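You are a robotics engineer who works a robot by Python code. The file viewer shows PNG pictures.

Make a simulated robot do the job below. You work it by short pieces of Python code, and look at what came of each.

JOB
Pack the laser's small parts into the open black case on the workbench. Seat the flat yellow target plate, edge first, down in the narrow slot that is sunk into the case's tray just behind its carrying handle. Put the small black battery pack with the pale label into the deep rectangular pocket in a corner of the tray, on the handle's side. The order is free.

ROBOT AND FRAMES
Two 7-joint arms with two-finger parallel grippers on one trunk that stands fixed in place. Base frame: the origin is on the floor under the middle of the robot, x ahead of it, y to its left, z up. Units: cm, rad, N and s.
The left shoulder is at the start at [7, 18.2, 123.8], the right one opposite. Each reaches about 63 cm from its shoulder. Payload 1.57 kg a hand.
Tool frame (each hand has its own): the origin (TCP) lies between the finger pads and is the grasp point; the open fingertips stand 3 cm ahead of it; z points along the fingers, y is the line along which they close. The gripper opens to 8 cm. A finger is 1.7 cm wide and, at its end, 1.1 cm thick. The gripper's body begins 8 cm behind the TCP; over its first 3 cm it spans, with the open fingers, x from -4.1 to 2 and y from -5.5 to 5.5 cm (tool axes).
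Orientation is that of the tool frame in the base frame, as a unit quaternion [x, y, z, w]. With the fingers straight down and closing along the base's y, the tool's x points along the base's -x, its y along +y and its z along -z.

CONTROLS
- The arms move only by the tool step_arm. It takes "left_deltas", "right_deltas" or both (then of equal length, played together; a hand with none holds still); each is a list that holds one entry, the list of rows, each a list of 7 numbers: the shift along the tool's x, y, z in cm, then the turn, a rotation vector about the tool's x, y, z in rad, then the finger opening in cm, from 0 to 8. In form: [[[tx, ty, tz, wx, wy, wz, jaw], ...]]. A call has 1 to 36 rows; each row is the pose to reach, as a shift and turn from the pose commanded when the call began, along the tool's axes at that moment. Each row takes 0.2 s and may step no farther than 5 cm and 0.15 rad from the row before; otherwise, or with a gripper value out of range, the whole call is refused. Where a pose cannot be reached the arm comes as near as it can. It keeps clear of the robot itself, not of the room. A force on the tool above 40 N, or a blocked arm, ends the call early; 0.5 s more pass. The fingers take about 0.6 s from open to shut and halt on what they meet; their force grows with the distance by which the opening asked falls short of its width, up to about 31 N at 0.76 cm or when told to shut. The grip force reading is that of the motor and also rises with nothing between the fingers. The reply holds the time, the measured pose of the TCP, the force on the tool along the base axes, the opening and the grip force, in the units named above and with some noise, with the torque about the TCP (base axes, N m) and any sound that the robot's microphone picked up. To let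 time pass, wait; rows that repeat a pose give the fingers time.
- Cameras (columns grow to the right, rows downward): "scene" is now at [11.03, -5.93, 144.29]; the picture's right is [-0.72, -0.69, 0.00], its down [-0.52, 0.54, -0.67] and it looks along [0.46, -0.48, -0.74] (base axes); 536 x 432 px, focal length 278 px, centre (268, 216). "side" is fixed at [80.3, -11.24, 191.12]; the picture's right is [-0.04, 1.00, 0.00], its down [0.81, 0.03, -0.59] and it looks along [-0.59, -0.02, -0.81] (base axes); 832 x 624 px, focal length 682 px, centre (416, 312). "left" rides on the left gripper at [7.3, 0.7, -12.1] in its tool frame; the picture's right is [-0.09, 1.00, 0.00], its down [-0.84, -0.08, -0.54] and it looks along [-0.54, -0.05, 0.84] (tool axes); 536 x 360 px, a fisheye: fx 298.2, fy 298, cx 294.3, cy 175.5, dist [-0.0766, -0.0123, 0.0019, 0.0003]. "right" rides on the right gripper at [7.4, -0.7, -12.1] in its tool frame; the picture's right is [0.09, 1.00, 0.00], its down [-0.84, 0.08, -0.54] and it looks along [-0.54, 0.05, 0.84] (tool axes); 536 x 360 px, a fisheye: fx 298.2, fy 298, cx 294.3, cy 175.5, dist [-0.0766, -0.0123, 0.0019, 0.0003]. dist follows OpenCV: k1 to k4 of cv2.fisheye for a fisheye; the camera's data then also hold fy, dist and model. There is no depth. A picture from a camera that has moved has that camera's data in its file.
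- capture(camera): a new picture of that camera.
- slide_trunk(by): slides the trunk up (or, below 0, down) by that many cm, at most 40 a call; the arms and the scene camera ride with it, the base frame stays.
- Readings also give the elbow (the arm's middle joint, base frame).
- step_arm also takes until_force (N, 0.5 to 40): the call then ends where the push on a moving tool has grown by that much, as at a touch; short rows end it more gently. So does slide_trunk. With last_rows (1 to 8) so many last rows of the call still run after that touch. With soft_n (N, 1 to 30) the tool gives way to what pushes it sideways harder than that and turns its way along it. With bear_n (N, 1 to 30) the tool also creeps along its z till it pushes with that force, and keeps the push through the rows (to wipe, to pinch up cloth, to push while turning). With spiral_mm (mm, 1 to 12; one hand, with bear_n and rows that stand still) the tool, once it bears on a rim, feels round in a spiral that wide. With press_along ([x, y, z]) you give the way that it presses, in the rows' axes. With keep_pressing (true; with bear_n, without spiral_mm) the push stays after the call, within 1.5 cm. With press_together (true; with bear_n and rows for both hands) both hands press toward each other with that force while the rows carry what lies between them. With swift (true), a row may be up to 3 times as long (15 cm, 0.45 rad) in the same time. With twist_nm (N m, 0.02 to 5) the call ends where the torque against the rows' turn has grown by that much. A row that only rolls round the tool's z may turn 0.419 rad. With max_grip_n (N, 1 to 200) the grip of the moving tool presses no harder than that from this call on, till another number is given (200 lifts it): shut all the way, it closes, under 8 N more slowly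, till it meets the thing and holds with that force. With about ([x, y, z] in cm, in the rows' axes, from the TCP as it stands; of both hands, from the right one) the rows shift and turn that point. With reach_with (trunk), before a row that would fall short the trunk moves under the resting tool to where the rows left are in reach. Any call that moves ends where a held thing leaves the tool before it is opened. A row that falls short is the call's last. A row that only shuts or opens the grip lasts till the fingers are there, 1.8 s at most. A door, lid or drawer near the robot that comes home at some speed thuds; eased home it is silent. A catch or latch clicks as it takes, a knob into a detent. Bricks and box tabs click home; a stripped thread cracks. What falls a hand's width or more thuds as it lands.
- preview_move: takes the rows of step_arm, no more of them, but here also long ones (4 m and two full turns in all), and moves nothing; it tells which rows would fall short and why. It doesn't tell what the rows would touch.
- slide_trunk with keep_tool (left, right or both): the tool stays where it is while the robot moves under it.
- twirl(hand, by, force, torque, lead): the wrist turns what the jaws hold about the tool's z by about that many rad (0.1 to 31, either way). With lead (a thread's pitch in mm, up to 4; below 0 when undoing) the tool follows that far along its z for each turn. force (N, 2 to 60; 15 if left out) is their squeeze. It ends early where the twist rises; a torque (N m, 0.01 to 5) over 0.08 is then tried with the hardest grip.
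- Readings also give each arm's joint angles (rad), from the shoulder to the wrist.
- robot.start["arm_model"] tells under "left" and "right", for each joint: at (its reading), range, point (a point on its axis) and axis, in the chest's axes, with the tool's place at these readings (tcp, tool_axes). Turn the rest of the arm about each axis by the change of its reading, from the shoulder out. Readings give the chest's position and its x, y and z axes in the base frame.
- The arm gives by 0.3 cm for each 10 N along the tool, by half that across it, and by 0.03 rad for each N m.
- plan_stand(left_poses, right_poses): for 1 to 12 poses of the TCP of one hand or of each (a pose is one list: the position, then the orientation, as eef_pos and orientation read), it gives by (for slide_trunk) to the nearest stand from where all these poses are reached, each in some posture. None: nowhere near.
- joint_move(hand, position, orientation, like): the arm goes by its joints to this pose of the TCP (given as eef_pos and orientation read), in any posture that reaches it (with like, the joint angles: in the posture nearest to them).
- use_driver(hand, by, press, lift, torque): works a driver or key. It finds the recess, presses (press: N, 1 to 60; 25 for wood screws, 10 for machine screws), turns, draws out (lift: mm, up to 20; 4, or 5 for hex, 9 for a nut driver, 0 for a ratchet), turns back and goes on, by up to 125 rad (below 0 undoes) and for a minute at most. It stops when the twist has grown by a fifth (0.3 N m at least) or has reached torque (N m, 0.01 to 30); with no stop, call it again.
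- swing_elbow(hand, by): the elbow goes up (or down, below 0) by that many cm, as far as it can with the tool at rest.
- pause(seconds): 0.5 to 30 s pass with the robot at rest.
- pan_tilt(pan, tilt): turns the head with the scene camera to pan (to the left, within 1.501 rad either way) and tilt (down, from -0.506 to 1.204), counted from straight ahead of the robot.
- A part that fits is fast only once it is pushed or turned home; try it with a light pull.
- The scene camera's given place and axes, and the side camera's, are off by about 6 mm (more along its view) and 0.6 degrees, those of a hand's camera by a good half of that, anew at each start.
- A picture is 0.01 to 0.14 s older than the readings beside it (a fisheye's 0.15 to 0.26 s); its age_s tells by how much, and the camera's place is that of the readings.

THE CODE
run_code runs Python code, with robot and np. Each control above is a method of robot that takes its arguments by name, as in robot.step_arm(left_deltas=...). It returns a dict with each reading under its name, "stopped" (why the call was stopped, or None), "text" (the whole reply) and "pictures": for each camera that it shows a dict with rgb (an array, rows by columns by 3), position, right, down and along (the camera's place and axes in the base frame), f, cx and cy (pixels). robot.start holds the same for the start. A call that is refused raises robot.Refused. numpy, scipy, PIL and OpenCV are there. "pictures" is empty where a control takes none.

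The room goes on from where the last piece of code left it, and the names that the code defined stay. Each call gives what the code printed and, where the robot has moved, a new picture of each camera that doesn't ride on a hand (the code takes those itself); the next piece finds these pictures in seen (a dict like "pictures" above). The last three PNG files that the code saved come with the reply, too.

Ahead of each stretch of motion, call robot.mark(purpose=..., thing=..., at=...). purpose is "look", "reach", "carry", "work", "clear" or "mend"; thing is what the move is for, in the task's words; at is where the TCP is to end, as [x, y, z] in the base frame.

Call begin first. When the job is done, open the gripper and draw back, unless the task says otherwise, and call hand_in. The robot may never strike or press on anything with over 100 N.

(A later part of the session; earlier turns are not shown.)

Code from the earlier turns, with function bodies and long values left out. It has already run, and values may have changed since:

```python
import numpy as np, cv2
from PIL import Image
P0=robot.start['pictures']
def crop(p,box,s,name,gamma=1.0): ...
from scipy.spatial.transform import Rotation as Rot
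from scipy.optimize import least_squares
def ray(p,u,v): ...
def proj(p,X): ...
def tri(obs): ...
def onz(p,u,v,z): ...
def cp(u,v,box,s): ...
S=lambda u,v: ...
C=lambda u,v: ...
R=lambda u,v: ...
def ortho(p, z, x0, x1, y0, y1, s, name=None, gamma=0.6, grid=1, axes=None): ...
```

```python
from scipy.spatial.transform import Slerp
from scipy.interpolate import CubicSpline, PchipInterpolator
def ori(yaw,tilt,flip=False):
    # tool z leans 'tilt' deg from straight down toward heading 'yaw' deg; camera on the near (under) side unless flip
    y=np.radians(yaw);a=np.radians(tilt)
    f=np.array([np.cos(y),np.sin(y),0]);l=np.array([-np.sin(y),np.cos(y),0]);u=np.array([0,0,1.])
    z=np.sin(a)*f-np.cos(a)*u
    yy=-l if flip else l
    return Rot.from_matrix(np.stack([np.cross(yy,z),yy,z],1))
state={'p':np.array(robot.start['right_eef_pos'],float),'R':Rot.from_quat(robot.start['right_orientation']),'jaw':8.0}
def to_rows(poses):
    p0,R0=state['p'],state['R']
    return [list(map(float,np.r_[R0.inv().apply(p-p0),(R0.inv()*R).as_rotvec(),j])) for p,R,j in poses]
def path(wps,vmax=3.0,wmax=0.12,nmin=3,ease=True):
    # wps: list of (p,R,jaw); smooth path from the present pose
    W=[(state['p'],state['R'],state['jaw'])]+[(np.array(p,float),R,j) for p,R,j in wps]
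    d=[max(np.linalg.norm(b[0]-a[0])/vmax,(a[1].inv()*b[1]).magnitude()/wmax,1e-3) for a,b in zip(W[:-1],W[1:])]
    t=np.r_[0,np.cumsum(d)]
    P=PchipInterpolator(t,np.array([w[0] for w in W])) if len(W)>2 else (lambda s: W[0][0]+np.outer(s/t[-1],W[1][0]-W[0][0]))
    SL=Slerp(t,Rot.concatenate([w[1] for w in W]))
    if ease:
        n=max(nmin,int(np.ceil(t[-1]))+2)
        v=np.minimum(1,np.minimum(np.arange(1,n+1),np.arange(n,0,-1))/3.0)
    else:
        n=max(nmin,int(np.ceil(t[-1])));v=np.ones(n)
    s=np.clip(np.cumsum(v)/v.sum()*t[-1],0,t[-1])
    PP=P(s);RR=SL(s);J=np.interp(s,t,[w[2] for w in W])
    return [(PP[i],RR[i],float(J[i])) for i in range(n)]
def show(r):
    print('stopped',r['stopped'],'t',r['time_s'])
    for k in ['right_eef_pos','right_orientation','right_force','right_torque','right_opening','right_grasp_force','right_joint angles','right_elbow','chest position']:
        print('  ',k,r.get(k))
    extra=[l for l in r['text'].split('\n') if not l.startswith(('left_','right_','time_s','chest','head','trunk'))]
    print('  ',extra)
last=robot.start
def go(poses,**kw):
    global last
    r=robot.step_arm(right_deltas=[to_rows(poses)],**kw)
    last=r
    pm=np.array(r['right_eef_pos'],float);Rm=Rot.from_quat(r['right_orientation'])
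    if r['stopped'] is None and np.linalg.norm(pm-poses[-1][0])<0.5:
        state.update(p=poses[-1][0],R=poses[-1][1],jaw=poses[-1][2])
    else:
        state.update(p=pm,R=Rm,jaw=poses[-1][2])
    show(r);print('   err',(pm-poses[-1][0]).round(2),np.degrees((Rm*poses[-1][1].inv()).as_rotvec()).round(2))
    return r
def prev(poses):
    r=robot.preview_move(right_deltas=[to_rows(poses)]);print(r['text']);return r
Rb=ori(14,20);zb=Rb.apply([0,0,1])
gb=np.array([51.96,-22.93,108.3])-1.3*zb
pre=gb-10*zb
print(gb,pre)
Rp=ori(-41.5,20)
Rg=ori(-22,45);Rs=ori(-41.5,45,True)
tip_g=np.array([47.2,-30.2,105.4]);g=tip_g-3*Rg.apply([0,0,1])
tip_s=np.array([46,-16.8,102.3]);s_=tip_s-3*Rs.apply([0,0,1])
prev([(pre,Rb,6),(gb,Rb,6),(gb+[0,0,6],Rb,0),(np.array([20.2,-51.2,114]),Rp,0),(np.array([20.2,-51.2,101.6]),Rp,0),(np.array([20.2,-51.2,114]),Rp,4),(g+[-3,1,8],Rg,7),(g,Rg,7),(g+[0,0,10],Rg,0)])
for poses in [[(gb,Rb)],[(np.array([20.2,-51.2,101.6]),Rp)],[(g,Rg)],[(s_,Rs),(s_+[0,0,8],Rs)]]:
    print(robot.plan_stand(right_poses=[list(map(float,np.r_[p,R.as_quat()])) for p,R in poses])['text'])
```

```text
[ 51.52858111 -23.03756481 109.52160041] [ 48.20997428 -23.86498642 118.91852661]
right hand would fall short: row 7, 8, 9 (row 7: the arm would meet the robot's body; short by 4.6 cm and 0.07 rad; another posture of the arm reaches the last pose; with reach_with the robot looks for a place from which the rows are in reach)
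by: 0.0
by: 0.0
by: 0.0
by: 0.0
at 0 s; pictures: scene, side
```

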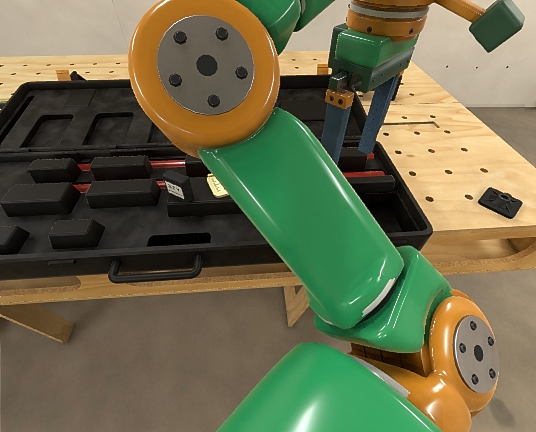

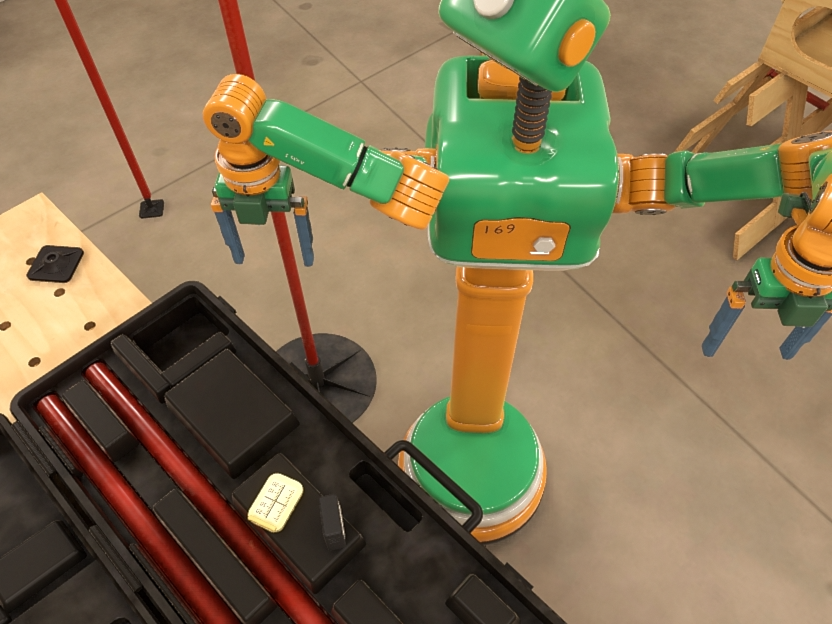

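```python
AM=robot.start['arm_model']['right']
q_at=np.array(AM['at']);PT=np.array(AM['point']);AX=np.array(AM['axis']);AX=AX/np.linalg.norm(AX,axis=1)[:,None];RNG=np.array(AM['range'])
def fk(q,chest=None,pts=False):
    chest=last if chest is None else chest
    c=np.array(chest['chest position']);Rc=np.array(chest['chest axes']).T
    Rm=np.eye(3);t=np.zeros(3);J=[]
    for i in range(7):
        J.append(c+Rc@(Rm@PT[i]+t))
        Ri=Rot.from_rotvec(AX[i]*(q[i]-q_at[i])).as_matrix()
        t=t+Rm@(PT[i]-Ri@PT[i]);Rm=Rm@Ri
    p=c+Rc@(Rm@np.array(AM['tcp'])+t);R=Rot.from_matrix(Rc@Rm@np.array(AM['tool_axes']).T)
    return (p,R,np.array(J)) if pts else (p,R)
print(fk(q_at,pts=True)[0],fk(q_at)[1].as_quat(),fk(q_at,pts=True)[2].round(1))
def ik(p,R,q0,w=0.02,elbow=None):
    def f(q):
        pp,RR,J=fk(q,pts=True)
        e=[pp-p,20*(RR*R.inv()).as_rotvec(),w*(q-q0)]
        if elbow is not None: e.append(0.01*(J[3]-elbow))
        return np.concatenate(e)
    s=least_squares(f,np.clip(q0,RNG[:,0]+1e-3,RNG[:,1]-1e-3),bounds=(RNG[:,0],RNG[:,1]))
    return s.x,np.linalg.norm(s.fun[:6])
rng=np.random.default_rng(0)
def fam(p,R,n=40):
    out=[]
    for i in range(n):
        q,e=ik(p,R,rng.uniform(RNG[:,0],RNG[:,1]))
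        if e<0.05: out.append(q)
    out.sort(key=lambda q:(np.sign(q[5]),q[2]))
    for q in out: print('   ',q.round(2),fk(q,pts=True)[2][3].round(0))
for nm,p,R in [('bat',gb,Rb),('pocket',np.array([20.2,-51.2,101.6]),Rp),('plate',g,Rg),('slot',s_,Rs)]:
    print(nm);fam(p,R,24)
```

```text
[ 22.60815 -33.07063 125.96754] [-5.51590308e-04  9.99998333e-01 -1.34916147e-03  1.10019775e-03] [[  7.  -13.  123.8]
 [  7.  -18.2 123.8]
 [ 12.1 -16.7 127.6]
 [ 23.9 -15.1 137.5]
 [ 24.6 -20.6 141.5]
 [ 22.6 -33.  147. ]
 [ 22.6 -33.  141.5]]
bat
    [ 1.36  0.56 -0.8   1.06  1.03 -1.68  0.05] [ 26. -28. 121.]
    [ 1.33  0.53 -0.7   1.06  0.95 -1.72  0.03] [ 26. -28. 121.]
    [ 1.3   0.5  -0.61  1.06  0.87 -1.76 -0.  ] [ 27. -27. 120.]
    [ 1.2   0.21 -0.03  1.06  0.26 -1.93 -0.28] [ 28. -23. 118.]
    [-1.15  2.53  0.99  1.06  2.   -1.12  0.09] [ 25. -29. 130.]
    [ 1.88 -0.31  1.91  1.06 -1.66 -1.31 -0.98] [ 28. -14. 130.]
    [ 2.14 -0.11  2.57  1.06 -2.31 -0.99 -0.83] [ 26. -17. 134.]
    [ 1.78  0.68 -1.7   1.06 -1.48  1.31 -3.  ] [ 25. -30. 127.]
    [ 1.76  0.68 -1.66  1.06 -1.51  1.32 -3.  ] [ 25. -30. 127.]
    [ 1.65  0.68 -1.43  1.06 -1.66  1.42 -3.  ] [ 25. -30. 125.]
    [ 1.64  0.68 -1.42  1.06 -1.67  1.42 -3.  ] [ 25. -30. 125.]
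    [ 1.64  0.68 -1.42  1.06 -1.67  1.42 -3.  ] [ 25. -30. 125.]
    [ 1.21  0.3  -0.2   1.06 -2.69  1.9   2.96] [ 27. -24. 118.]
    [ 1.2   0.22 -0.05  1.06 -2.86  1.93  2.87] [ 28. -23. 118.]
    [ 1.52 -0.3   1.16  1.06  2.1   1.68  2.24] [ 29. -14. 124.]
pocket
    [ 1.98  2.2  -1.81  1.82  1.24 -1.39  0.35] [ -3. -37. 119.]
    [ 1.92  2.2  -1.79  1.82  1.27 -1.36  0.36] [ -3. -37. 119.]
    [ 0.79  2.18 -1.4   1.82  1.74 -0.68  0.42] [ -0. -37. 131.]
    [ 0.15  2.28 -1.24  1.82  2.49 -0.3  -0.06] [  6. -36. 136.]
    [-0.14  2.35 -1.2   1.82 -2.86 -0.25 -0.87] [ 10. -35. 137.]
    [-0.18  2.36 -1.2   1.82 -2.7  -0.27 -1.01] [ 10. -35. 137.]
    [-0.44  0.78  1.2   1.82  0.85 -1.84  0.09] [  2. -35. 111.]
    [-0.93  0.9   1.27  1.82  1.13 -1.54  0.29] [ -2. -37. 116.]
    [ 1.59  0.44  1.69  1.82 -1.2  -1.44 -1.58] [ 26. -30. 124.]
    [ 2.81  0.74  1.94  1.82 -2.31 -0.34 -1.33] [ 13. -34. 137.]
    [ 1.49  2.16 -1.65  1.82 -1.71  1.1  -2.72] [ -3. -38. 124.]
    [ 1.3   2.15 -1.58  1.82 -1.63  0.98 -2.7 ] [ -3. -38. 126.]
    [ 0.11  2.29 -1.23  1.82 -0.56  0.28  3.  ] [  6. -36. 137.]
    [ 0.11  2.29 -1.23  1.82 -0.56  0.28  3.  ] [  6. -36. 137.]
    [-0.22  2.37 -1.2   1.82  0.55  0.28  2.05] [ 11. -35. 138.]
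    [-0.34  2.41 -1.2   1.82  0.86  0.35  1.79] [ 13. -34. 137.]
    [1.82 0.48 1.76 1.82 1.79 1.23 1.5 ] [ 25. -30. 128.]
    [1.9  0.49 1.79 1.82 1.74 1.15 1.48] [ 24. -30. 129.]
    [2.16 0.55 1.86 1.82 1.57 0.9  1.45] [ 22. -31. 133.]
    [2.97 0.78 1.94 1.82 0.41 0.26 2.16] [ 10. -35. 137.]
    [2.97 0.78 1.94 1.82 0.41 0.26 2.16] [ 10. -35. 137.]
plate
    [ 2.15  1.1  -2.34  2.08  0.84 -1.11  1.59] [ 17. -37. 129.]
    [ 1.86  1.18 -1.98  2.08  0.8  -1.23  1.47] [ 17. -38. 126.]
    [ 1.52  1.21 -1.57  2.08  0.76 -1.32  1.37] [ 17. -38. 123.]
    [ 0.52  0.69 -0.2   2.08  0.35 -1.76  0.71] [ 17. -32. 110.]
    [ 0.5   0.61 -0.13  2.08  0.29 -1.79  0.62] [ 18. -30. 109.]
    [ 0.5   0.59 -0.12  2.08  0.28 -1.79  0.61] [ 18. -30. 109.]
    [ 0.49  0.48 -0.04  2.08  0.19 -1.82  0.49] [ 18. -28. 108.]
    [ 0.49  0.38  0.03  2.08  0.11 -1.83  0.38] [ 19. -26. 107.]
    [-0.61  2.57  0.11  2.08  0.8  -0.65  2.13] [ 19. -30. 138.]
    [ 0.56 -0.03  0.3   2.08 -0.24 -1.8  -0.09] [ 20. -18. 106.]
    [ 0.58 -0.1   0.35  2.08 -0.29 -1.79 -0.16] [ 21. -17. 107.]
    [-0.87  2.1   0.64  2.08  0.85 -1.05  1.66] [ 18. -36. 130.]
    [ 2.29 -0.4   2.53  2.08 -0.72 -0.55 -1.85] [ 24. -11. 136.]
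    [ 2.28  1.03 -2.52  2.08 -2.29  1.04 -1.48] [ 18. -36. 130.]
    [-0.7   2.29  0.35  2.08 -2.28  0.87 -1.3 ] [ 18. -34. 134.]
    [ 0.74 -0.4   0.61  2.08  2.61  1.64  2.65] [ 22. -11. 110.]
    [ 2.29 -0.4   2.53  2.08  2.42  0.55  1.29] [ 24. -11. 136.]
    [ 2.31 -0.37  2.57  2.08  2.45  0.52  1.22] [ 24. -12. 136.]
slot
    [ 1.88  0.28 -2.15  1.81  1.12 -1.52 -0.83] [ 28. -22. 129.]
    [ 1.81  0.32 -2.06  1.81  1.06 -1.6  -0.87] [ 28. -23. 128.]
    [ 1.63  0.39 -1.84  1.81  0.91 -1.76 -0.98] [ 28. -24. 124.]
    [ 1.35  0.42 -1.51  1.81  0.66 -1.96 -1.18] [ 27. -25. 119.]
    [ 1.26  0.41 -1.4   1.81  0.56 -2.01 -1.26] [ 27. -25. 118.]
    [ 0.59 -0.07 -0.53  1.81 -0.56 -2.01 -2.23] [ 21. -15. 107.]
    [ 1.9   0.27 -2.18  1.81 -2.    1.5   2.32] [ 28. -22. 130.]
    [ 1.68  0.38 -1.9   1.81 -2.19  1.72  2.19] [ 28. -24. 125.]
    [ 1.67  0.38 -1.9   1.81 -2.19  1.73  2.19] [ 28. -24. 125.]
    [ 1.26  0.41 -1.4   1.81 -2.58  2.01  1.88] [ 27. -25. 118.]
    [ 1.26  0.41 -1.4   1.81 -2.58  2.01  1.88] [ 27. -25. 118.]
    [ 0.59 -0.07 -0.53  1.81  2.58  2.01  0.91] [ 21. -15. 107.]
    [ 0.45 -0.4  -0.25  1.81  2.21  1.75  0.61] [ 18.  -9. 107.]
at 0 s; pictures: none, as the robot has not moved
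```

```python
q0=np.array(robot.start['right_joint angles'])
def jpath(qa,qb,n=11):
    for s in np.linspace(0,1,n):
        p,R,J=fk(qa+(qb-qa)*s,pts=True)
        print('  ',round(s,2),'tcp',p.round(0),'z',R.apply([0,0,1]).round(2),'elbow',J[3].round(0),'wrist',J[5].round(0))
for seed in [[1.4,0.6,-0.8,1.1,1.0,-1.7,0.05],[1.8,0.68,-1.5,1.1,1.5,-1.4,0.15],[2.2,0.5,-2.2,1.1,2.0,-1.2,0.15]]:
    q,e=ik(pre,Rb,np.array(seed));print(q.round(2),e);jpath(q0,q)
```

```text
[ 1.59  0.59 -0.75  1.11  1.1  -1.96  0.09] 6.624283230464083e-06
   0.0 tcp [ 23. -33. 126.] z [ 0. -0. -1.] elbow [ 24. -15. 137.] wrist [ 23. -33. 147.]
   0.1 tcp [ 19. -43. 131.] z [-0.14 -0.5  -0.86] elbow [ 25. -17. 137.] wrist [ 22. -33. 149.]
   0.2 tcp [ 14. -49. 141.] z [-0.35 -0.82 -0.46] elbow [ 25. -18. 136.] wrist [ 21. -32. 150.]
   0.3 tcp [ 11. -49. 154.] z [-0.49 -0.86  0.1 ] elbow [ 26. -20. 135.] wrist [ 22. -31. 152.]
   0.4 tcp [ 14. -42. 166.] z [-0.45 -0.63  0.63] elbow [ 26. -21. 134.] wrist [ 23. -29. 152.]
   0.5 tcp [ 21. -32. 173.] z [-0.18 -0.23  0.96] elbow [ 27. -23. 133.] wrist [ 25. -27. 152.]
   0.6 tcp [ 33. -22. 172.] z [0.24 0.19 0.95] elbow [ 27. -24. 132.] wrist [ 28. -26. 152.]
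   0.7 tcp [ 45. -15. 163.] z [0.65 0.46 0.6 ] elbow [ 27. -25. 130.] wrist [ 31. -25. 150.]
   0.8 tcp [ 53. -14. 148.] z [0.86 0.51 0.03] elbow [ 27. -27. 129.] wrist [ 35. -24. 147.]
   0.9 tcp [ 54. -17. 132.] z [ 0.75  0.34 -0.56] elbow [ 26. -28. 127.] wrist [ 38. -25. 143.]
   1.0 tcp [ 48. -24. 119.] z [ 0.33  0.08 -0.94] elbow [ 26. -29. 126.] wrist [ 41. -26. 139.]
[ 1.93  0.73 -1.47  1.11  1.61 -1.65  0.16] 5.794266259637139e-06
   0.0 tcp [ 23. -33. 126.] z [ 0. -0. -1.] elbow [ 24. -15. 137.] wrist [ 23. -33. 147.]
   0.1 tcp [ 18. -43. 132.] z [-0.07 -0.52 -0.85] elbow [ 24. -17. 137.] wrist [ 20. -32. 150.]
   0.2 tcp [ 12. -48. 144.] z [-0.29 -0.85 -0.44] elbow [ 24. -19. 137.] wrist [ 18. -30. 153.]
   0.3 tcp [  7. -45. 157.] z [-0.52 -0.85  0.12] elbow [ 24. -20. 137.] wrist [ 17. -27. 155.]
   0.4 tcp [  6. -35. 169.] z [-0.57 -0.52  0.63] elbow [ 25. -22. 137.] wrist [ 19. -24. 156.]
   0.5 tcp [ 13. -22. 175.] z [-0.37 -0.03  0.93] elbow [ 25. -23. 136.] wrist [ 21. -22. 156.]
   0.6 tcp [ 26. -11. 174.] z [0.05 0.43 0.9 ] elbow [ 25. -25. 135.] wrist [ 25. -20. 155.]
   0.7 tcp [ 40.  -5. 164.] z [0.51 0.67 0.55] elbow [ 25. -26. 134.] wrist [ 30. -19. 152.]
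   0.8 tcp [ 51.  -7. 148.] z [ 0.78  0.62 -0.01] elbow [ 25. -28. 133.] wrist [ 34. -20. 149.]
   0.9 tcp [ 54. -14. 132.] z [ 0.72  0.37 -0.58] elbow [ 24. -29. 132.] wrist [ 38. -22. 144.]
   1.0 tcp [ 48. -24. 119.] z [ 0.33  0.08 -0.94] elbow [ 24. -31. 130.] wrist [ 41. -26. 139.]
[ 2.28  0.65 -2.18  1.11  2.09 -1.36  0.08] 5.756742154133341e-06
   0.0 tcp [ 23. -33. 126.] z [ 0. -0. -1.] elbow [ 24. -15. 137.] wrist [ 23. -33. 147.]
   0.1 tcp [ 18. -43. 134.] z [-0.   -0.57 -0.82] elbow [ 24. -17. 138.] wrist [ 18. -31. 151.]
   0.2 tcp [ 10. -46. 147.] z [-0.22 -0.9  -0.37] elbow [ 23. -18. 139.] wrist [ 15. -27. 155.]
   0.3 tcp [  3. -40. 161.] z [-0.5  -0.84  0.19] elbow [ 23. -19. 139.] wrist [ 14. -22. 157.]
   0.4 tcp [  2. -26. 171.] z [-0.63 -0.42  0.65] elbow [ 23. -20. 139.] wrist [ 15. -17. 157.]
   0.5 tcp [  8. -10. 175.] z [-0.47  0.17  0.87] elbow [ 23. -22. 139.] wrist [ 18. -13. 157.]
   0.6 tcp [ 22.   2. 171.] z [-0.05  0.64  0.77] elbow [ 23. -23. 138.] wrist [ 23. -11. 155.]
   0.7 tcp [ 38.   6. 160.] z [0.43 0.82 0.39] elbow [ 23. -25. 138.] wrist [ 29. -12. 152.]
   0.8 tcp [ 50.  -0. 145.] z [ 0.73  0.67 -0.13] elbow [ 23. -26. 137.] wrist [ 34. -14. 148.]
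   0.9 tcp [ 53. -12. 130.] z [ 0.69  0.36 -0.63] elbow [ 22. -28. 136.] wrist [ 39. -19. 144.]
   1.0 tcp [ 48. -24. 119.] z [ 0.33  0.08 -0.94] elbow [ 22. -30. 135.] wrist [ 41. -26. 139.]
at 0 s; pictures: none, as the robot has not moved
```

```python
def family(p,R,n=60,chest=None):
    out=[]
    for i in range(n):
        q,e=ik(p,R,rng.uniform(RNG[:,0],RNG[:,1]))
        if e<0.05: out.append(q)
    return out
def dev(qa,qb,n=15):
    pa=fk(qa)[0];pb=fk(qb)[0];m=0;low=1e9;L=0;pr=pa
    for s in np.linspace(0,1,n):
        p=fk(qa+(qb-qa)*s)[0]
        t=np.clip((p-pa)@(pb-pa)/max((pb-pa)@(pb-pa),1e-6),0,1)
        m=max(m,np.linalg.norm(p-pa-t*(pb-pa)));low=min(low,p[2]);L+=np.linalg.norm(p-pr);pr=p
    return m,low,L
import time;t0=time.time()
cands={}
for nm,p,R in [('bat',pre,Rb),('batflip',pre,ori(14,20,True)),('bat40',gb-10*ori(14,40).apply([0,0,1]),ori(14,40)),('plate',g+[-3,1,8],Rg),('plateflip',g+[-3,1,8],ori(-22,45,True)),('pock',np.array([20.2,-51.2,114]),Rp)]:
    cands[nm]=family(p,R,50)
print(time.time()-t0)
for nm in ['bat','batflip','bat40','plate','plateflip']:
    res=sorted([(dev(q0,q),tuple(q.round(2))) for q in cands[nm] if q[2]<0.4])
    print('start->',nm)
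    for r_ in res[:3]: print('   ',np.round(r_[0]),np.array(r_[1]))
A=[q for q in cands['pock'] if q[2]>0.5 and q[5]>0 and q[4]>0]
print(np.round(A,2))
for nm in ['plate','plateflip']:
    res=sorted([(dev(qa,q,9),tuple(qa.round(2)),tuple(q.round(2))) for qa in A[:6] for q in cands[nm] if q[2]<0.7])
    print('pock->',nm)
    for r_ in res[:6]: print('   ',np.round(r_[0]),np.array(r_[1]),np.array(r_[2]))
```

```text
71.048184633255
start-> bat
    [ 32. 119. 101.] [ 1.71  0.67 -1.02  1.11 -1.83  1.84 -3.  ]
    [ 32. 119. 101.] [ 1.71  0.67 -1.02  1.11 -1.83  1.84 -3.  ]
    [ 33. 119. 103.] [ 1.79  0.7  -1.19  1.11 -1.71  1.76 -2.99]
start-> batflip
    [ 31. 119.  95.] [ 1.55  0.55 -0.64  1.11 -2.14  2.01  0.06]
    [ 31. 119.  95.] [ 1.55  0.55 -0.64  1.11 -2.14  2.01  0.06]
    [ 32. 119.  98.] [ 1.62  0.62 -0.83  1.11 -1.98  1.92  0.11]
start-> bat40
    [ 28. 117.  94.] [ 1.25  1.1  -0.7   1.87 -1.84  1.53 -2.76]
    [ 28. 117. 110.] [-0.25  2.42  0.13  1.87 -0.89  0.49 -3.  ]
    [ 30. 117. 117.] [-0.24  2.57  0.01  1.87 -0.54  0.39  3.  ]
start-> plate
    [ 26. 116.  86.] [ 1.06  1.06 -0.61  2.21 -2.29  1.87 -2.06]
    [ 26. 116. 100.] [-0.21  2.55  0.11  2.21 -1.85  0.7  -1.45]
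    [ 26. 116. 101.] [-0.2   2.57  0.1   2.21 -1.85  0.68 -1.44]
start-> plateflip
    [ 25. 116.  83.] [ 0.91  0.9  -0.37  2.21 -2.42  2.01  0.94]
    [ 26. 116. 100.] [-0.21  2.55  0.11  2.21 -1.85  0.69  1.7 ]
    [ 26. 116. 101.] [-0.2   2.57  0.1   2.21 -1.85  0.68  1.7 ]
[[1.92 0.42 1.27 1.71 1.58 1.63 1.7 ]
 [2.21 0.35 1.42 1.71 1.33 1.33 1.74]
 [2.64 0.34 1.66 1.71 0.89 0.94 1.95]
 [1.95 0.41 1.28 1.71 1.55 1.6  1.7 ]
 [2.97 0.4  1.84 1.71 0.39 0.74 2.3 ]
 [2.21 0.35 1.42 1.71 1.33 1.33 1.74]]
pock-> plate
    [  7. 114.  36.] [1.92 0.42 1.27 1.71 1.58 1.63 1.7 ] [ 1.01 -0.4   0.53  2.21  2.36  1.95  2.51]
    [  7. 114.  36.] [1.95 0.41 1.28 1.71 1.55 1.6  1.7 ] [ 1.01 -0.4   0.53  2.21  2.36  1.95  2.51]
    [  8. 114.  45.] [2.97 0.4  1.84 1.71 0.39 0.74 2.3 ] [ 1.01 -0.4   0.53  2.21  2.36  1.95  2.51]
    [  8. 114.  37.] [2.21 0.35 1.42 1.71 1.33 1.33 1.74] [ 1.01 -0.4   0.53  2.21  2.36  1.95  2.51]
    [  8. 114.  37.] [2.21 0.35 1.42 1.71 1.33 1.33 1.74] [ 1.01 -0.4   0.53  2.21  2.36  1.95  2.51]
    [  8. 114.  40.] [2.64 0.34 1.66 1.71 0.89 0.94 1.95] [ 1.01 -0.4   0.53  2.21  2.36  1.95  2.51]
pock-> plateflip
    [  7. 114.  36.] [1.92 0.42 1.27 1.71 1.58 1.63 1.7 ] [ 1.01 -0.4   0.53  2.21  2.36  1.95 -0.63]
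    [  7. 114.  36.] [1.92 0.42 1.27 1.71 1.58 1.63 1.7 ] [ 1.01 -0.4   0.53  2.21  2.36  1.95 -0.63]
    [  7. 114.  36.] [1.95 0.41 1.28 1.71 1.55 1.6  1.7 ] [ 1.01 -0.4   0.53  2.21  2.36  1.95 -0.63]
    [  7. 114.  36.] [1.95 0.41 1.28 1.71 1.55 1.6  1.7 ] [ 1.01 -0.4   0.53  2.21  2.36  1.95 -0.63]
    [  7. 114.  36.] [1.92 0.42 1.27 1.71 1.58 1.63 1.7 ] [ 0.97 -0.34  0.47  2.21  2.42  2.01 -0.57]
    [  7. 114.  36.] [1.95 0.41 1.28 1.71 1.55 1.6  1.7 ] [ 0.97 -0.34  0.47  2.21  2.42  2.01 -0.57]
at 0 s; pictures: none, as the robot has not moved
```

```python
def rodr(a,t):
    K=np.array([[0,-a[2],a[1]],[a[2],0,-a[0]],[-a[1],a[0],0]]);return np.eye(3)+np.sin(t)*K+(1-np.cos(t))*K@K
TA=np.array(AM['tool_axes']).T;TC=np.array(AM['tcp'])
def fkj(q,dz=0):
    c=np.array([0.28,0.03,123.78+dz]);Rm=np.eye(3);t=np.zeros(3);Pp=[];Aa=[]
    for i in range(7):
        Pp.append(c+Rm@PT[i]+t);Aa.append(Rm@AX[i])
        Ri=rodr(AX[i],q[i]-q_at[i]);t=t+Rm@(PT[i]-Ri@PT[i]);Rm=Rm@Ri
    p=c+Rm@TC+t;R=Rm@TA;Pp=np.array(Pp);Aa=np.array(Aa)
    J=np.vstack([np.cross(Aa,p-Pp).T,20*Aa.T])
    return p,R,J,Pp
def nik(p,R,q,dz=0,it=30):
    q=q.copy();Rt=R.as_matrix()
    for i in range(it):
        pp,RR,J,Pp=fkj(q,dz)
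        e=np.r_[p-pp,20*Rot.from_matrix(Rt@RR.T).as_rotvec()]
        if np.linalg.norm(e)<0.01: return q,True
        d=J.T@np.linalg.solve(J@J.T+0.5*np.eye(6),e)
        q+=d*min(1,0.4/np.abs(d).max())
    return q,False
def swivel(p,R,q,dz=0,n=140,step=0.08):
    q,ok=nik(p,R,np.array(q,float),dz)
    if not ok: return None
    out=[q]
    for sg in [1,-1]:
        qq=q.copy();prevn=None;seg=[]
        for i in range(n//2):
            J=fkj(qq,dz)[2];nv=np.linalg.svd(J)[2][-1]
            if prevn is None: nv=nv*np.sign(nv[2])*sg
            elif nv@prevn<0: nv=-nv
            prevn=nv;qq,ok=nik(p,R,qq+step*nv,dz);seg.append(qq)
        out=out+seg if sg==1 else seg[::-1]+out
    return np.array(out)
def report(nm,p,R,seed,dz):
    Q=swivel(p,R,seed,dz,n=80)
    if Q is None: print(nm,'none');return
    m=np.minimum(Q-RNG[:,0],RNG[:,1]-Q)[:,:6].min(1)
    ok=m>0
    if not ok.any(): print(nm,'no feasible; best',m.max().round(2),Q[m.argmax()].round(2));return
    i=m.argmax();idx=np.where(ok)[0]
    print(nm,'best margin',m[i].round(2),Q[i].round(2),fkj(Q[i],dz)[3][3].round(0),'| ends',fkj(Q[idx[0]],dz)[3][3].round(0),fkj(Q[idx[-1]],dz)[3][3].round(0))
for dz in [0,6]:
  for al in [35,45,55,65]:
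    Rg_=ori(-22,al);Rs_=ori(-41.5,90-al,True)
    g_=tip_g-3*Rg_.apply([0,0,1]);ss=tip_s-3*Rs_.apply([0,0,1])
    print('dz',dz,'alpha',al)
    report('  grasp',g_,Rg_,[0.74,-0.3,0.5,2.08,2.6,1.64,2.65],dz)
    report('  lift ',g_+[0,0,6],Rg_,[0.74,-0.3,0.5,2.08,2.6,1.64,2.65],dz)
    report('  above',ss+[0,0,7],Rs_,[0.5,-0.3,-0.3,1.81,2.3,1.8,0.7],dz)
    report('  slot ',ss,Rs_,[0.5,-0.3,-0.3,1.81,2.3,1.8,0.7],dz)
```

```text
dz 0 alpha 35
  grasp best margin 0.16 [ 0.86 -0.25  0.55  1.89  2.58  1.85  2.75] [ 25. -14. 111.] | ends [ 24. -18. 109.] [ 24. -13. 137.]
  lift  best margin 0.08 [ 1.15 -0.32  0.65  1.83  2.33  1.9   2.6 ] [ 27. -13. 117.] | ends [ 27. -14. 115.] [ 21. -12. 139.]
  above best margin 0.08 [ 0.57 -0.32 -0.44  1.89  2.16  1.9   0.6 ] [ 20. -10. 108.] | ends [ 21. -12. 108.] [ 19.  -9. 108.]
  slot  best margin 0.21 [ 0.4  -0.19 -0.52  1.83  2.26  1.77  0.86] [ 17. -13. 105.] | ends [ 21. -18. 106.] [ 15.  -9. 105.]
dz 0 alpha 45
  grasp best margin 0.13 [ 0.64 -0.24  0.46  2.08  2.73  1.73  2.83] [ 21. -14. 108.] | ends [ 21. -16. 107.] [ 22. -11. 110.]
  lift  best margin 0.12 [ 0.9  -0.26  0.48  2.06  2.57  1.89  2.71] [ 25. -14. 112.] | ends [ 24. -17. 110.] [ 25. -11. 114.]
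  above best margin 0.0 [ 0.71 -0.4  -0.26  1.83  2.21  1.99  0.49] [ 22.  -9. 110.] | ends [ 22.  -9. 110.] [ 22.  -9. 110.]
  slot  best margin 0.13 [ 0.49 -0.27 -0.35  1.81  2.34  1.86  0.71] [ 19. -12. 106.] | ends [ 21. -15. 107.] [ 18.  -9. 107.]
dz 0 alpha 55
  grasp best margin 0.05 [ 0.47 -0.35  0.48  2.21  2.81  1.48  2.79] [ 18. -12. 106.] | ends [ 18. -13. 105.] [ 18. -11. 106.]
  lift  best margin 0.13 [ 0.68 -0.25  0.4   2.23  2.73  1.75  2.8 ] [ 22. -14. 108.] | ends [ 21. -17. 107.] [ 22. -11. 110.]
  above no feasible; best -0.05 [ 0.87 -0.45 -0.06  1.71  2.23  2.06  0.4 ]
  slot  best margin 0.06 [ 0.62 -0.34 -0.17  1.74  2.39  1.94  0.58] [ 21. -10. 109.] | ends [ 21. -12. 108.] [ 21. -10. 109.]
dz 0 alpha 65
  grasp no feasible; best -0.08 [ 0.22 -0.31  0.4   2.26  2.94  1.19  2.9 ]
  lift  best margin 0.04 [ 0.49 -0.36  0.43  2.34  2.83  1.46  2.76] [ 19. -11. 106.] | ends [ 18. -13. 106.] [ 19. -11. 107.]
  above no feasible; best -0.1 [ 1.05 -0.5   0.19  1.54  2.2   2.08  0.32]
  slot  best margin 0.01 [ 0.78 -0.39  0.04  1.61  2.42  2.    0.49] [ 23. -10. 111.] | ends [ 23. -10. 111.] [ 23. -10. 111.]
dz 6 alpha 35
  grasp best margin 0.15 [ 0.65 -0.25  0.55  1.86  2.71  1.67  2.82] [ 22. -14. 114.] | ends [ 21. -17. 113.] [ 26. -13. 139.]
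  lift  best margin 0.16 [ 0.86 -0.25  0.55  1.89  2.58  1.85  2.75] [ 25. -14. 117.] | ends [ 24. -18. 115.] [ 24. -13. 143.]
  above best margin 0.2 [ 0.42 -0.2  -0.52  1.84  2.26  1.8   0.83] [ 18. -13. 111.] | ends [ 20. -17. 112.] [ 15.  -9. 112.]
  slot  best margin 0.32 [ 0.34 -0.05 -0.63  1.68  2.37  1.68  1.14] [ 16. -16. 110.] | ends [ 21. -21. 113.] [ 13.  -9. 110.]
dz 6 alpha 45
  grasp best margin 0.06 [ 0.47 -0.31  0.53  2.02  2.8   1.47  2.82] [ 18. -13. 112.] | ends [ 18. -14. 111.] [ 26. -11. 137.]
  lift  best margin 0.13 [ 0.64 -0.24  0.46  2.08  2.73  1.73  2.83] [ 21. -14. 114.] | ends [ 21. -16. 113.] [ 22. -11. 116.]
  above best margin 0.12 [ 0.52 -0.28 -0.35  1.82  2.33  1.89  0.68] [ 19. -11. 113.] | ends [ 21. -14. 113.] [ 18.  -9. 113.]
  slot  best margin 0.26 [ 0.4  -0.12 -0.47  1.71  2.49  1.75  0.97] [ 17. -15. 111.] | ends [ 20. -20. 112.] [ 15.  -9. 111.]
dz 6 alpha 55
  grasp no feasible; best -0.04 [ 0.33 -0.44  0.59  2.1   2.9   1.18  2.72]
  lift  best margin 0.05 [ 0.47 -0.35  0.48  2.21  2.81  1.48  2.79] [ 18. -12. 112.] | ends [ 18. -13. 111.] [ 18. -11. 112.]
  above best margin 0.04 [ 0.66 -0.35 -0.16  1.74  2.38  1.96  0.56] [ 21. -10. 115.] | ends [ 21. -11. 115.] [ 21. -10. 115.]
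  slot  best margin 0.18 [ 0.49 -0.19 -0.29  1.67  2.57  1.82  0.82] [ 19. -13. 112.] | ends [ 21. -17. 113.] [ 18. -10. 113.]
dz 6 alpha 65
  grasp no feasible; best -0.01 [-0.04  0.52 -0.17  2.1   2.87  1.09  4.  ]
  lift  no feasible; best -0.08 [ 0.22 -0.31  0.4   2.26  2.94  1.19  2.9 ]
  above no feasible; best -0.02 [ 0.81 -0.39  0.04  1.6   2.41  2.03  0.47]
  slot  best margin 0.12 [ 0.61 -0.28 -0.06  1.57  2.58  1.87  0.65] [ 21. -12. 114.] | ends [ 22. -15. 114.] [ 21. -10. 115.]
at 0 s; pictures: none, as the robot has not moved
```

```python
def pv(poses):
    try:
        r=robot.preview_move(right_deltas=[to_rows(poses)]);return r
    except robot.Refused as e:
        return {'text':'REFUSED '+str(e)}
pk=np.array([20.2,-51.2,101.6])
r=pv([(pre,Rb,6)]);print(r)
for al in [25,30,35,40,45]:
    Rg_=ori(-22,al);Rs_=ori(-41.5,90-al,True)
    g_=tip_g-3*Rg_.apply([0,0,1]);ss=tip_s-3*Rs_.apply([0,0,1])
    mid1=Rot.from_matrix(ori(-30,50).as_matrix())*Rot.from_rotvec([0,0,-np.pi/2])
    mid2=Rot.from_matrix(ori(-30,50).as_matrix())*Rot.from_rotvec([0,0,np.pi/2])
    for nm,mid in [('-',mid1),('+',mid2)]:
        poses=[(pre,Rb,6),(gb,Rb,6),(gb+[0,0,6],Rb,0),(pk+[0,0,12],Rp,0),(pk,Rp,0),(pk+[0,0,12],Rp,4),(g_+[0,0,6],Rg_,7),(g_,Rg_,7),(g_+[0,0,6],Rg_,0),(np.array([46,-24,114]),mid,0),(ss+[0,0,7],Rs_,0),(ss,Rs_,0)]
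        print(al,nm,pv(poses)['text'])
```

```text
{'stopped': None, 'text': 'every row is in reach', 'every row is in reach': '', 'pictures': {}}
25 - every row is in reach
25 + right hand would fall short: row 10, 11, 12 (row 10: joint 2, 7 at its end (1 is at the shoulder); short by 4.1 cm and 1.222 rad; another posture of the arm reaches the last pose; with reach_with the robot looks for a place from which the rows are in reach)
30 - every row is in reach
30 + right hand would fall short: row 10, 11, 12 (row 10: joint 2, 7 at its end (1 is at the shoulder); short by 4.2 cm and 1.239 rad; another posture of the arm reaches the last pose; with reach_with the robot looks for a place from which the rows are in reach)
35 - every row is in reach
35 + right hand would fall short: row 10, 11, 12 (row 10: joint 2, 7 at its end (1 is at the shoulder); short by 4.1 cm and 1.274 rad; another posture of the arm reaches the last pose; with reach_with the robot looks for a place from which the rows are in reach)
40 - right hand would fall short: row 7, 11 (row 7: the arm would meet the robot's body; short by 2.5 cm and 0.035 rad; another posture of the arm reaches the last pose; with reach_with the robot looks for a place from which the rows are in reach)
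40 + right hand would fall short: row 7, 10, 11, 12 (row 7: the arm would meet the robot's body; short by 2.5 cm and 0.035 rad; another posture of the arm reaches the last pose; with reach_with the robot looks for a place from which the rows are in reach)
45 - right hand would fall short: row 7, 8, 9, 10, 11, 12 (row 7: the arm would meet the robot's body; short by 2.3 cm and 0.035 rad; another posture of the arm reaches the last pose; with reach_with the robot looks for a place from which the rows are in reach)
45 + right hand would fall short: row 7, 8, 9, 10, 11, 12 (row 7: the arm would meet the robot's body; short by 2.3 cm and 0.035 rad; another posture of the arm reaches the last pose; with reach_with the robot looks for a place from which the rows are in reach)
at 0 s; pictures: scene, side
```

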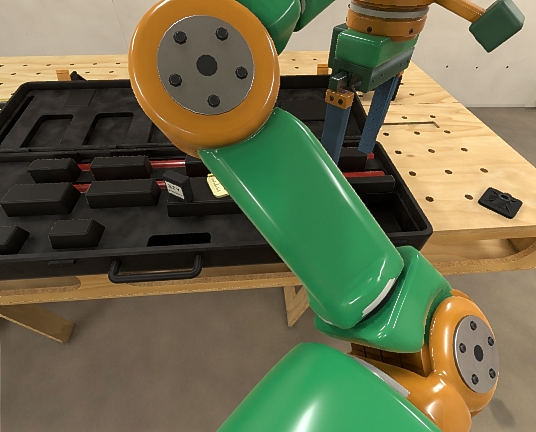

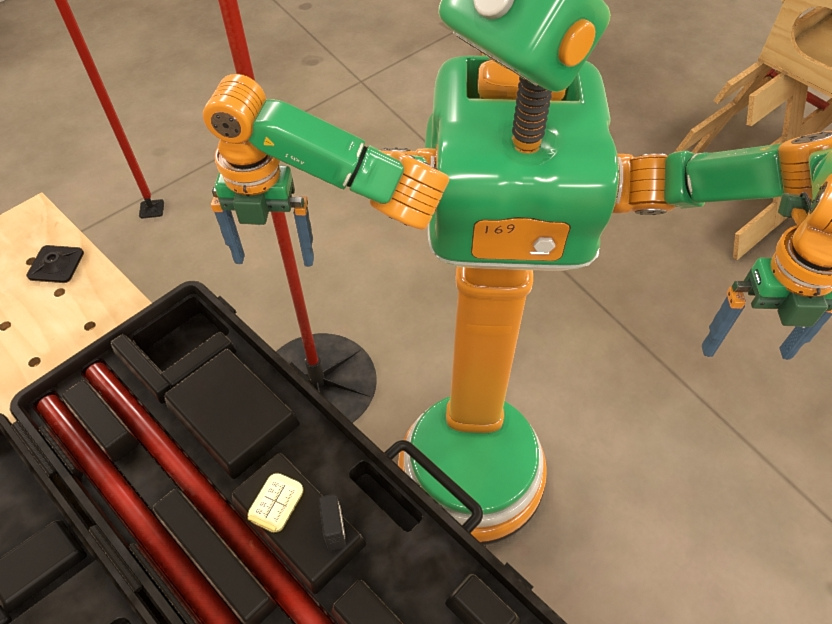

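```python
robot.mark(purpose="reach",thing="battery pack",at=[float(v) for v in gb.round(1)])
r=go(path([(pre,Rb,6.0)],vmax=3.2))
def cap(c='right'):
    r=robot.capture(camera=c);return r['pictures'][c]
time.sleep(0.3)
H1=cap();q1=last
crop(H1,(0,0,536,360),2.2,'a.png',0.7)
```

```text
stopped None t 3.0
   right_eef_pos [48.34, -23.63, 118.75]
   right_orientation [-0.119, 0.977, 0.022, 0.174]
   right_force [0.7, 0.9, 0.3]
   right_torque [-0.04, 0.03, 0.0]
   right_opening 6.01
   right_grasp_force 0.0
   right_joint angles [1.941, -0.353, 1.494, 1.145, 1.646, 1.719, 2.128]
   right_elbow [26.79, -12.85, 131.51]
   chest position [0.21, 0.12, 123.84]
   ["right joints allow a turn about the tool's z of: [0.873, -5.236]"]
   err [ 0.13  0.23 -0.17] [ 0.14 -0.18 -0.1 ]
at 3 s; pictures: scene, side, a.png
```

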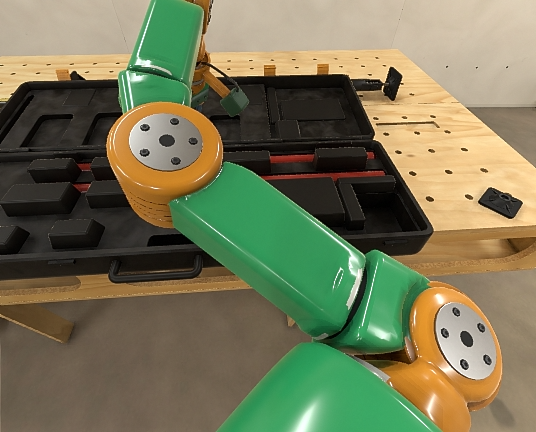

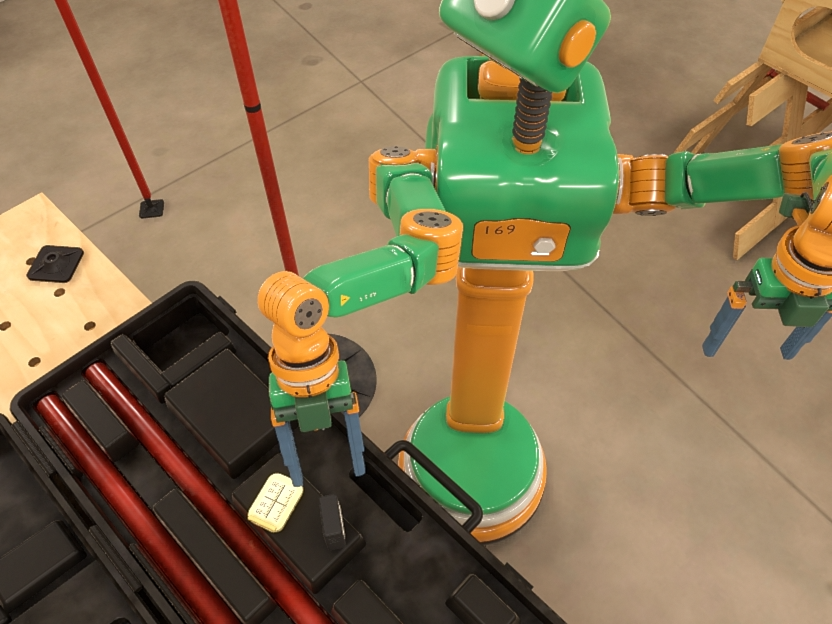

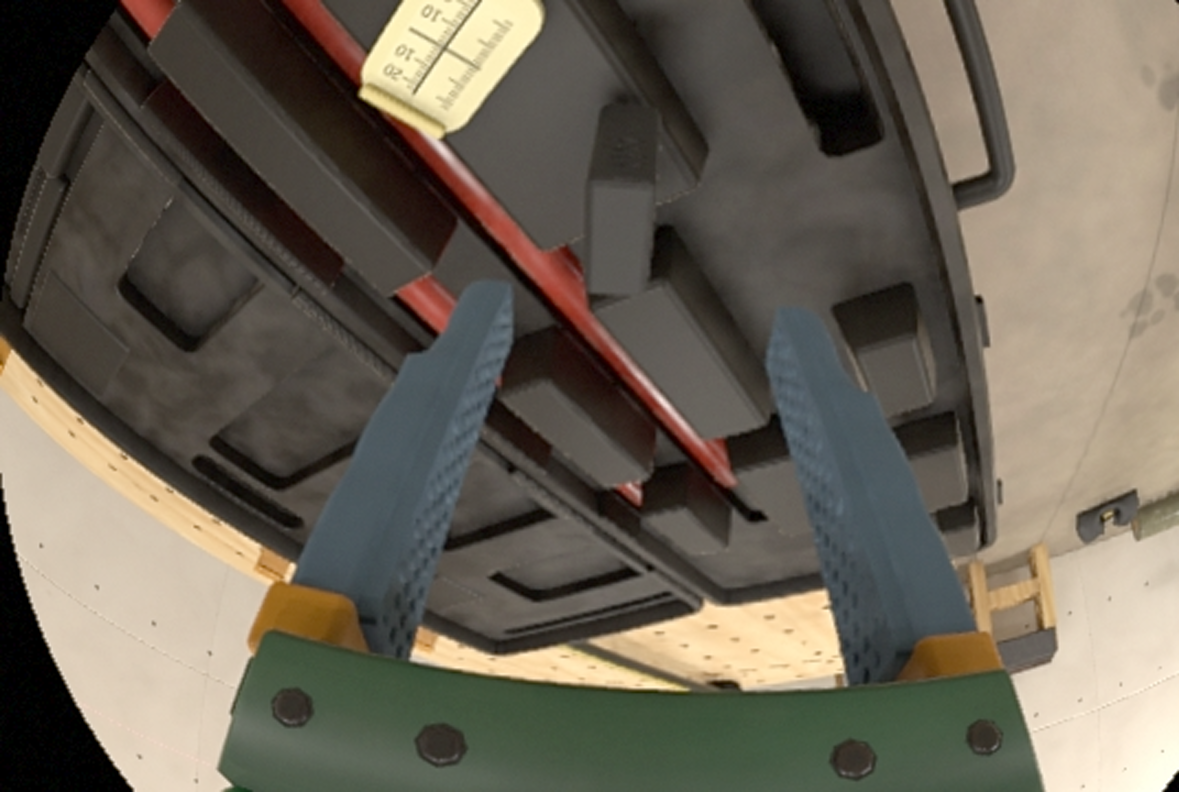

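```python
def avgcap(c='right',n=4):
    ps=[cap(c) for i in range(n)]
    p=dict(ps[-1]);p['rgb']=np.mean([x['rgb'].astype(float) for x in ps],0).round().astype(np.uint8)
    for k in ['position','right','down','along']: p[k]=np.mean([x[k] for x in ps],0)
    return p
H1=avgcap();S1=avgcap('side');C1=avgcap('scene')
print({k:v for k,v in H1.items() if k!='rgb'})
crop(H1,(150,0,430,170),4.5,'a.png',0.6)
crop(H1,(180,100,420,230),5,'b.png',0.7)
crop(S1,(240,380,400,570),6,'c.png',0.6)
```

```text
{'position': array([ 37.77, -26.78, 127.59]), 'right': array([-0.3253,  0.9451, -0.0313]), 'down': array([0.5612, 0.2196, 0.798 ]), 'along': array([ 0.7611,  0.242 , -0.6018]), 'f': 298.2, 'cx': 294.3, 'cy': 175.5, 'fy': 298.0, 'dist': array([-0.0766, -0.0123,  0.0019,  0.0003]), 'model': 'fisheye', 'age_s': 0.24}
at 3 s; pictures: a.png, b.png, c.png
```

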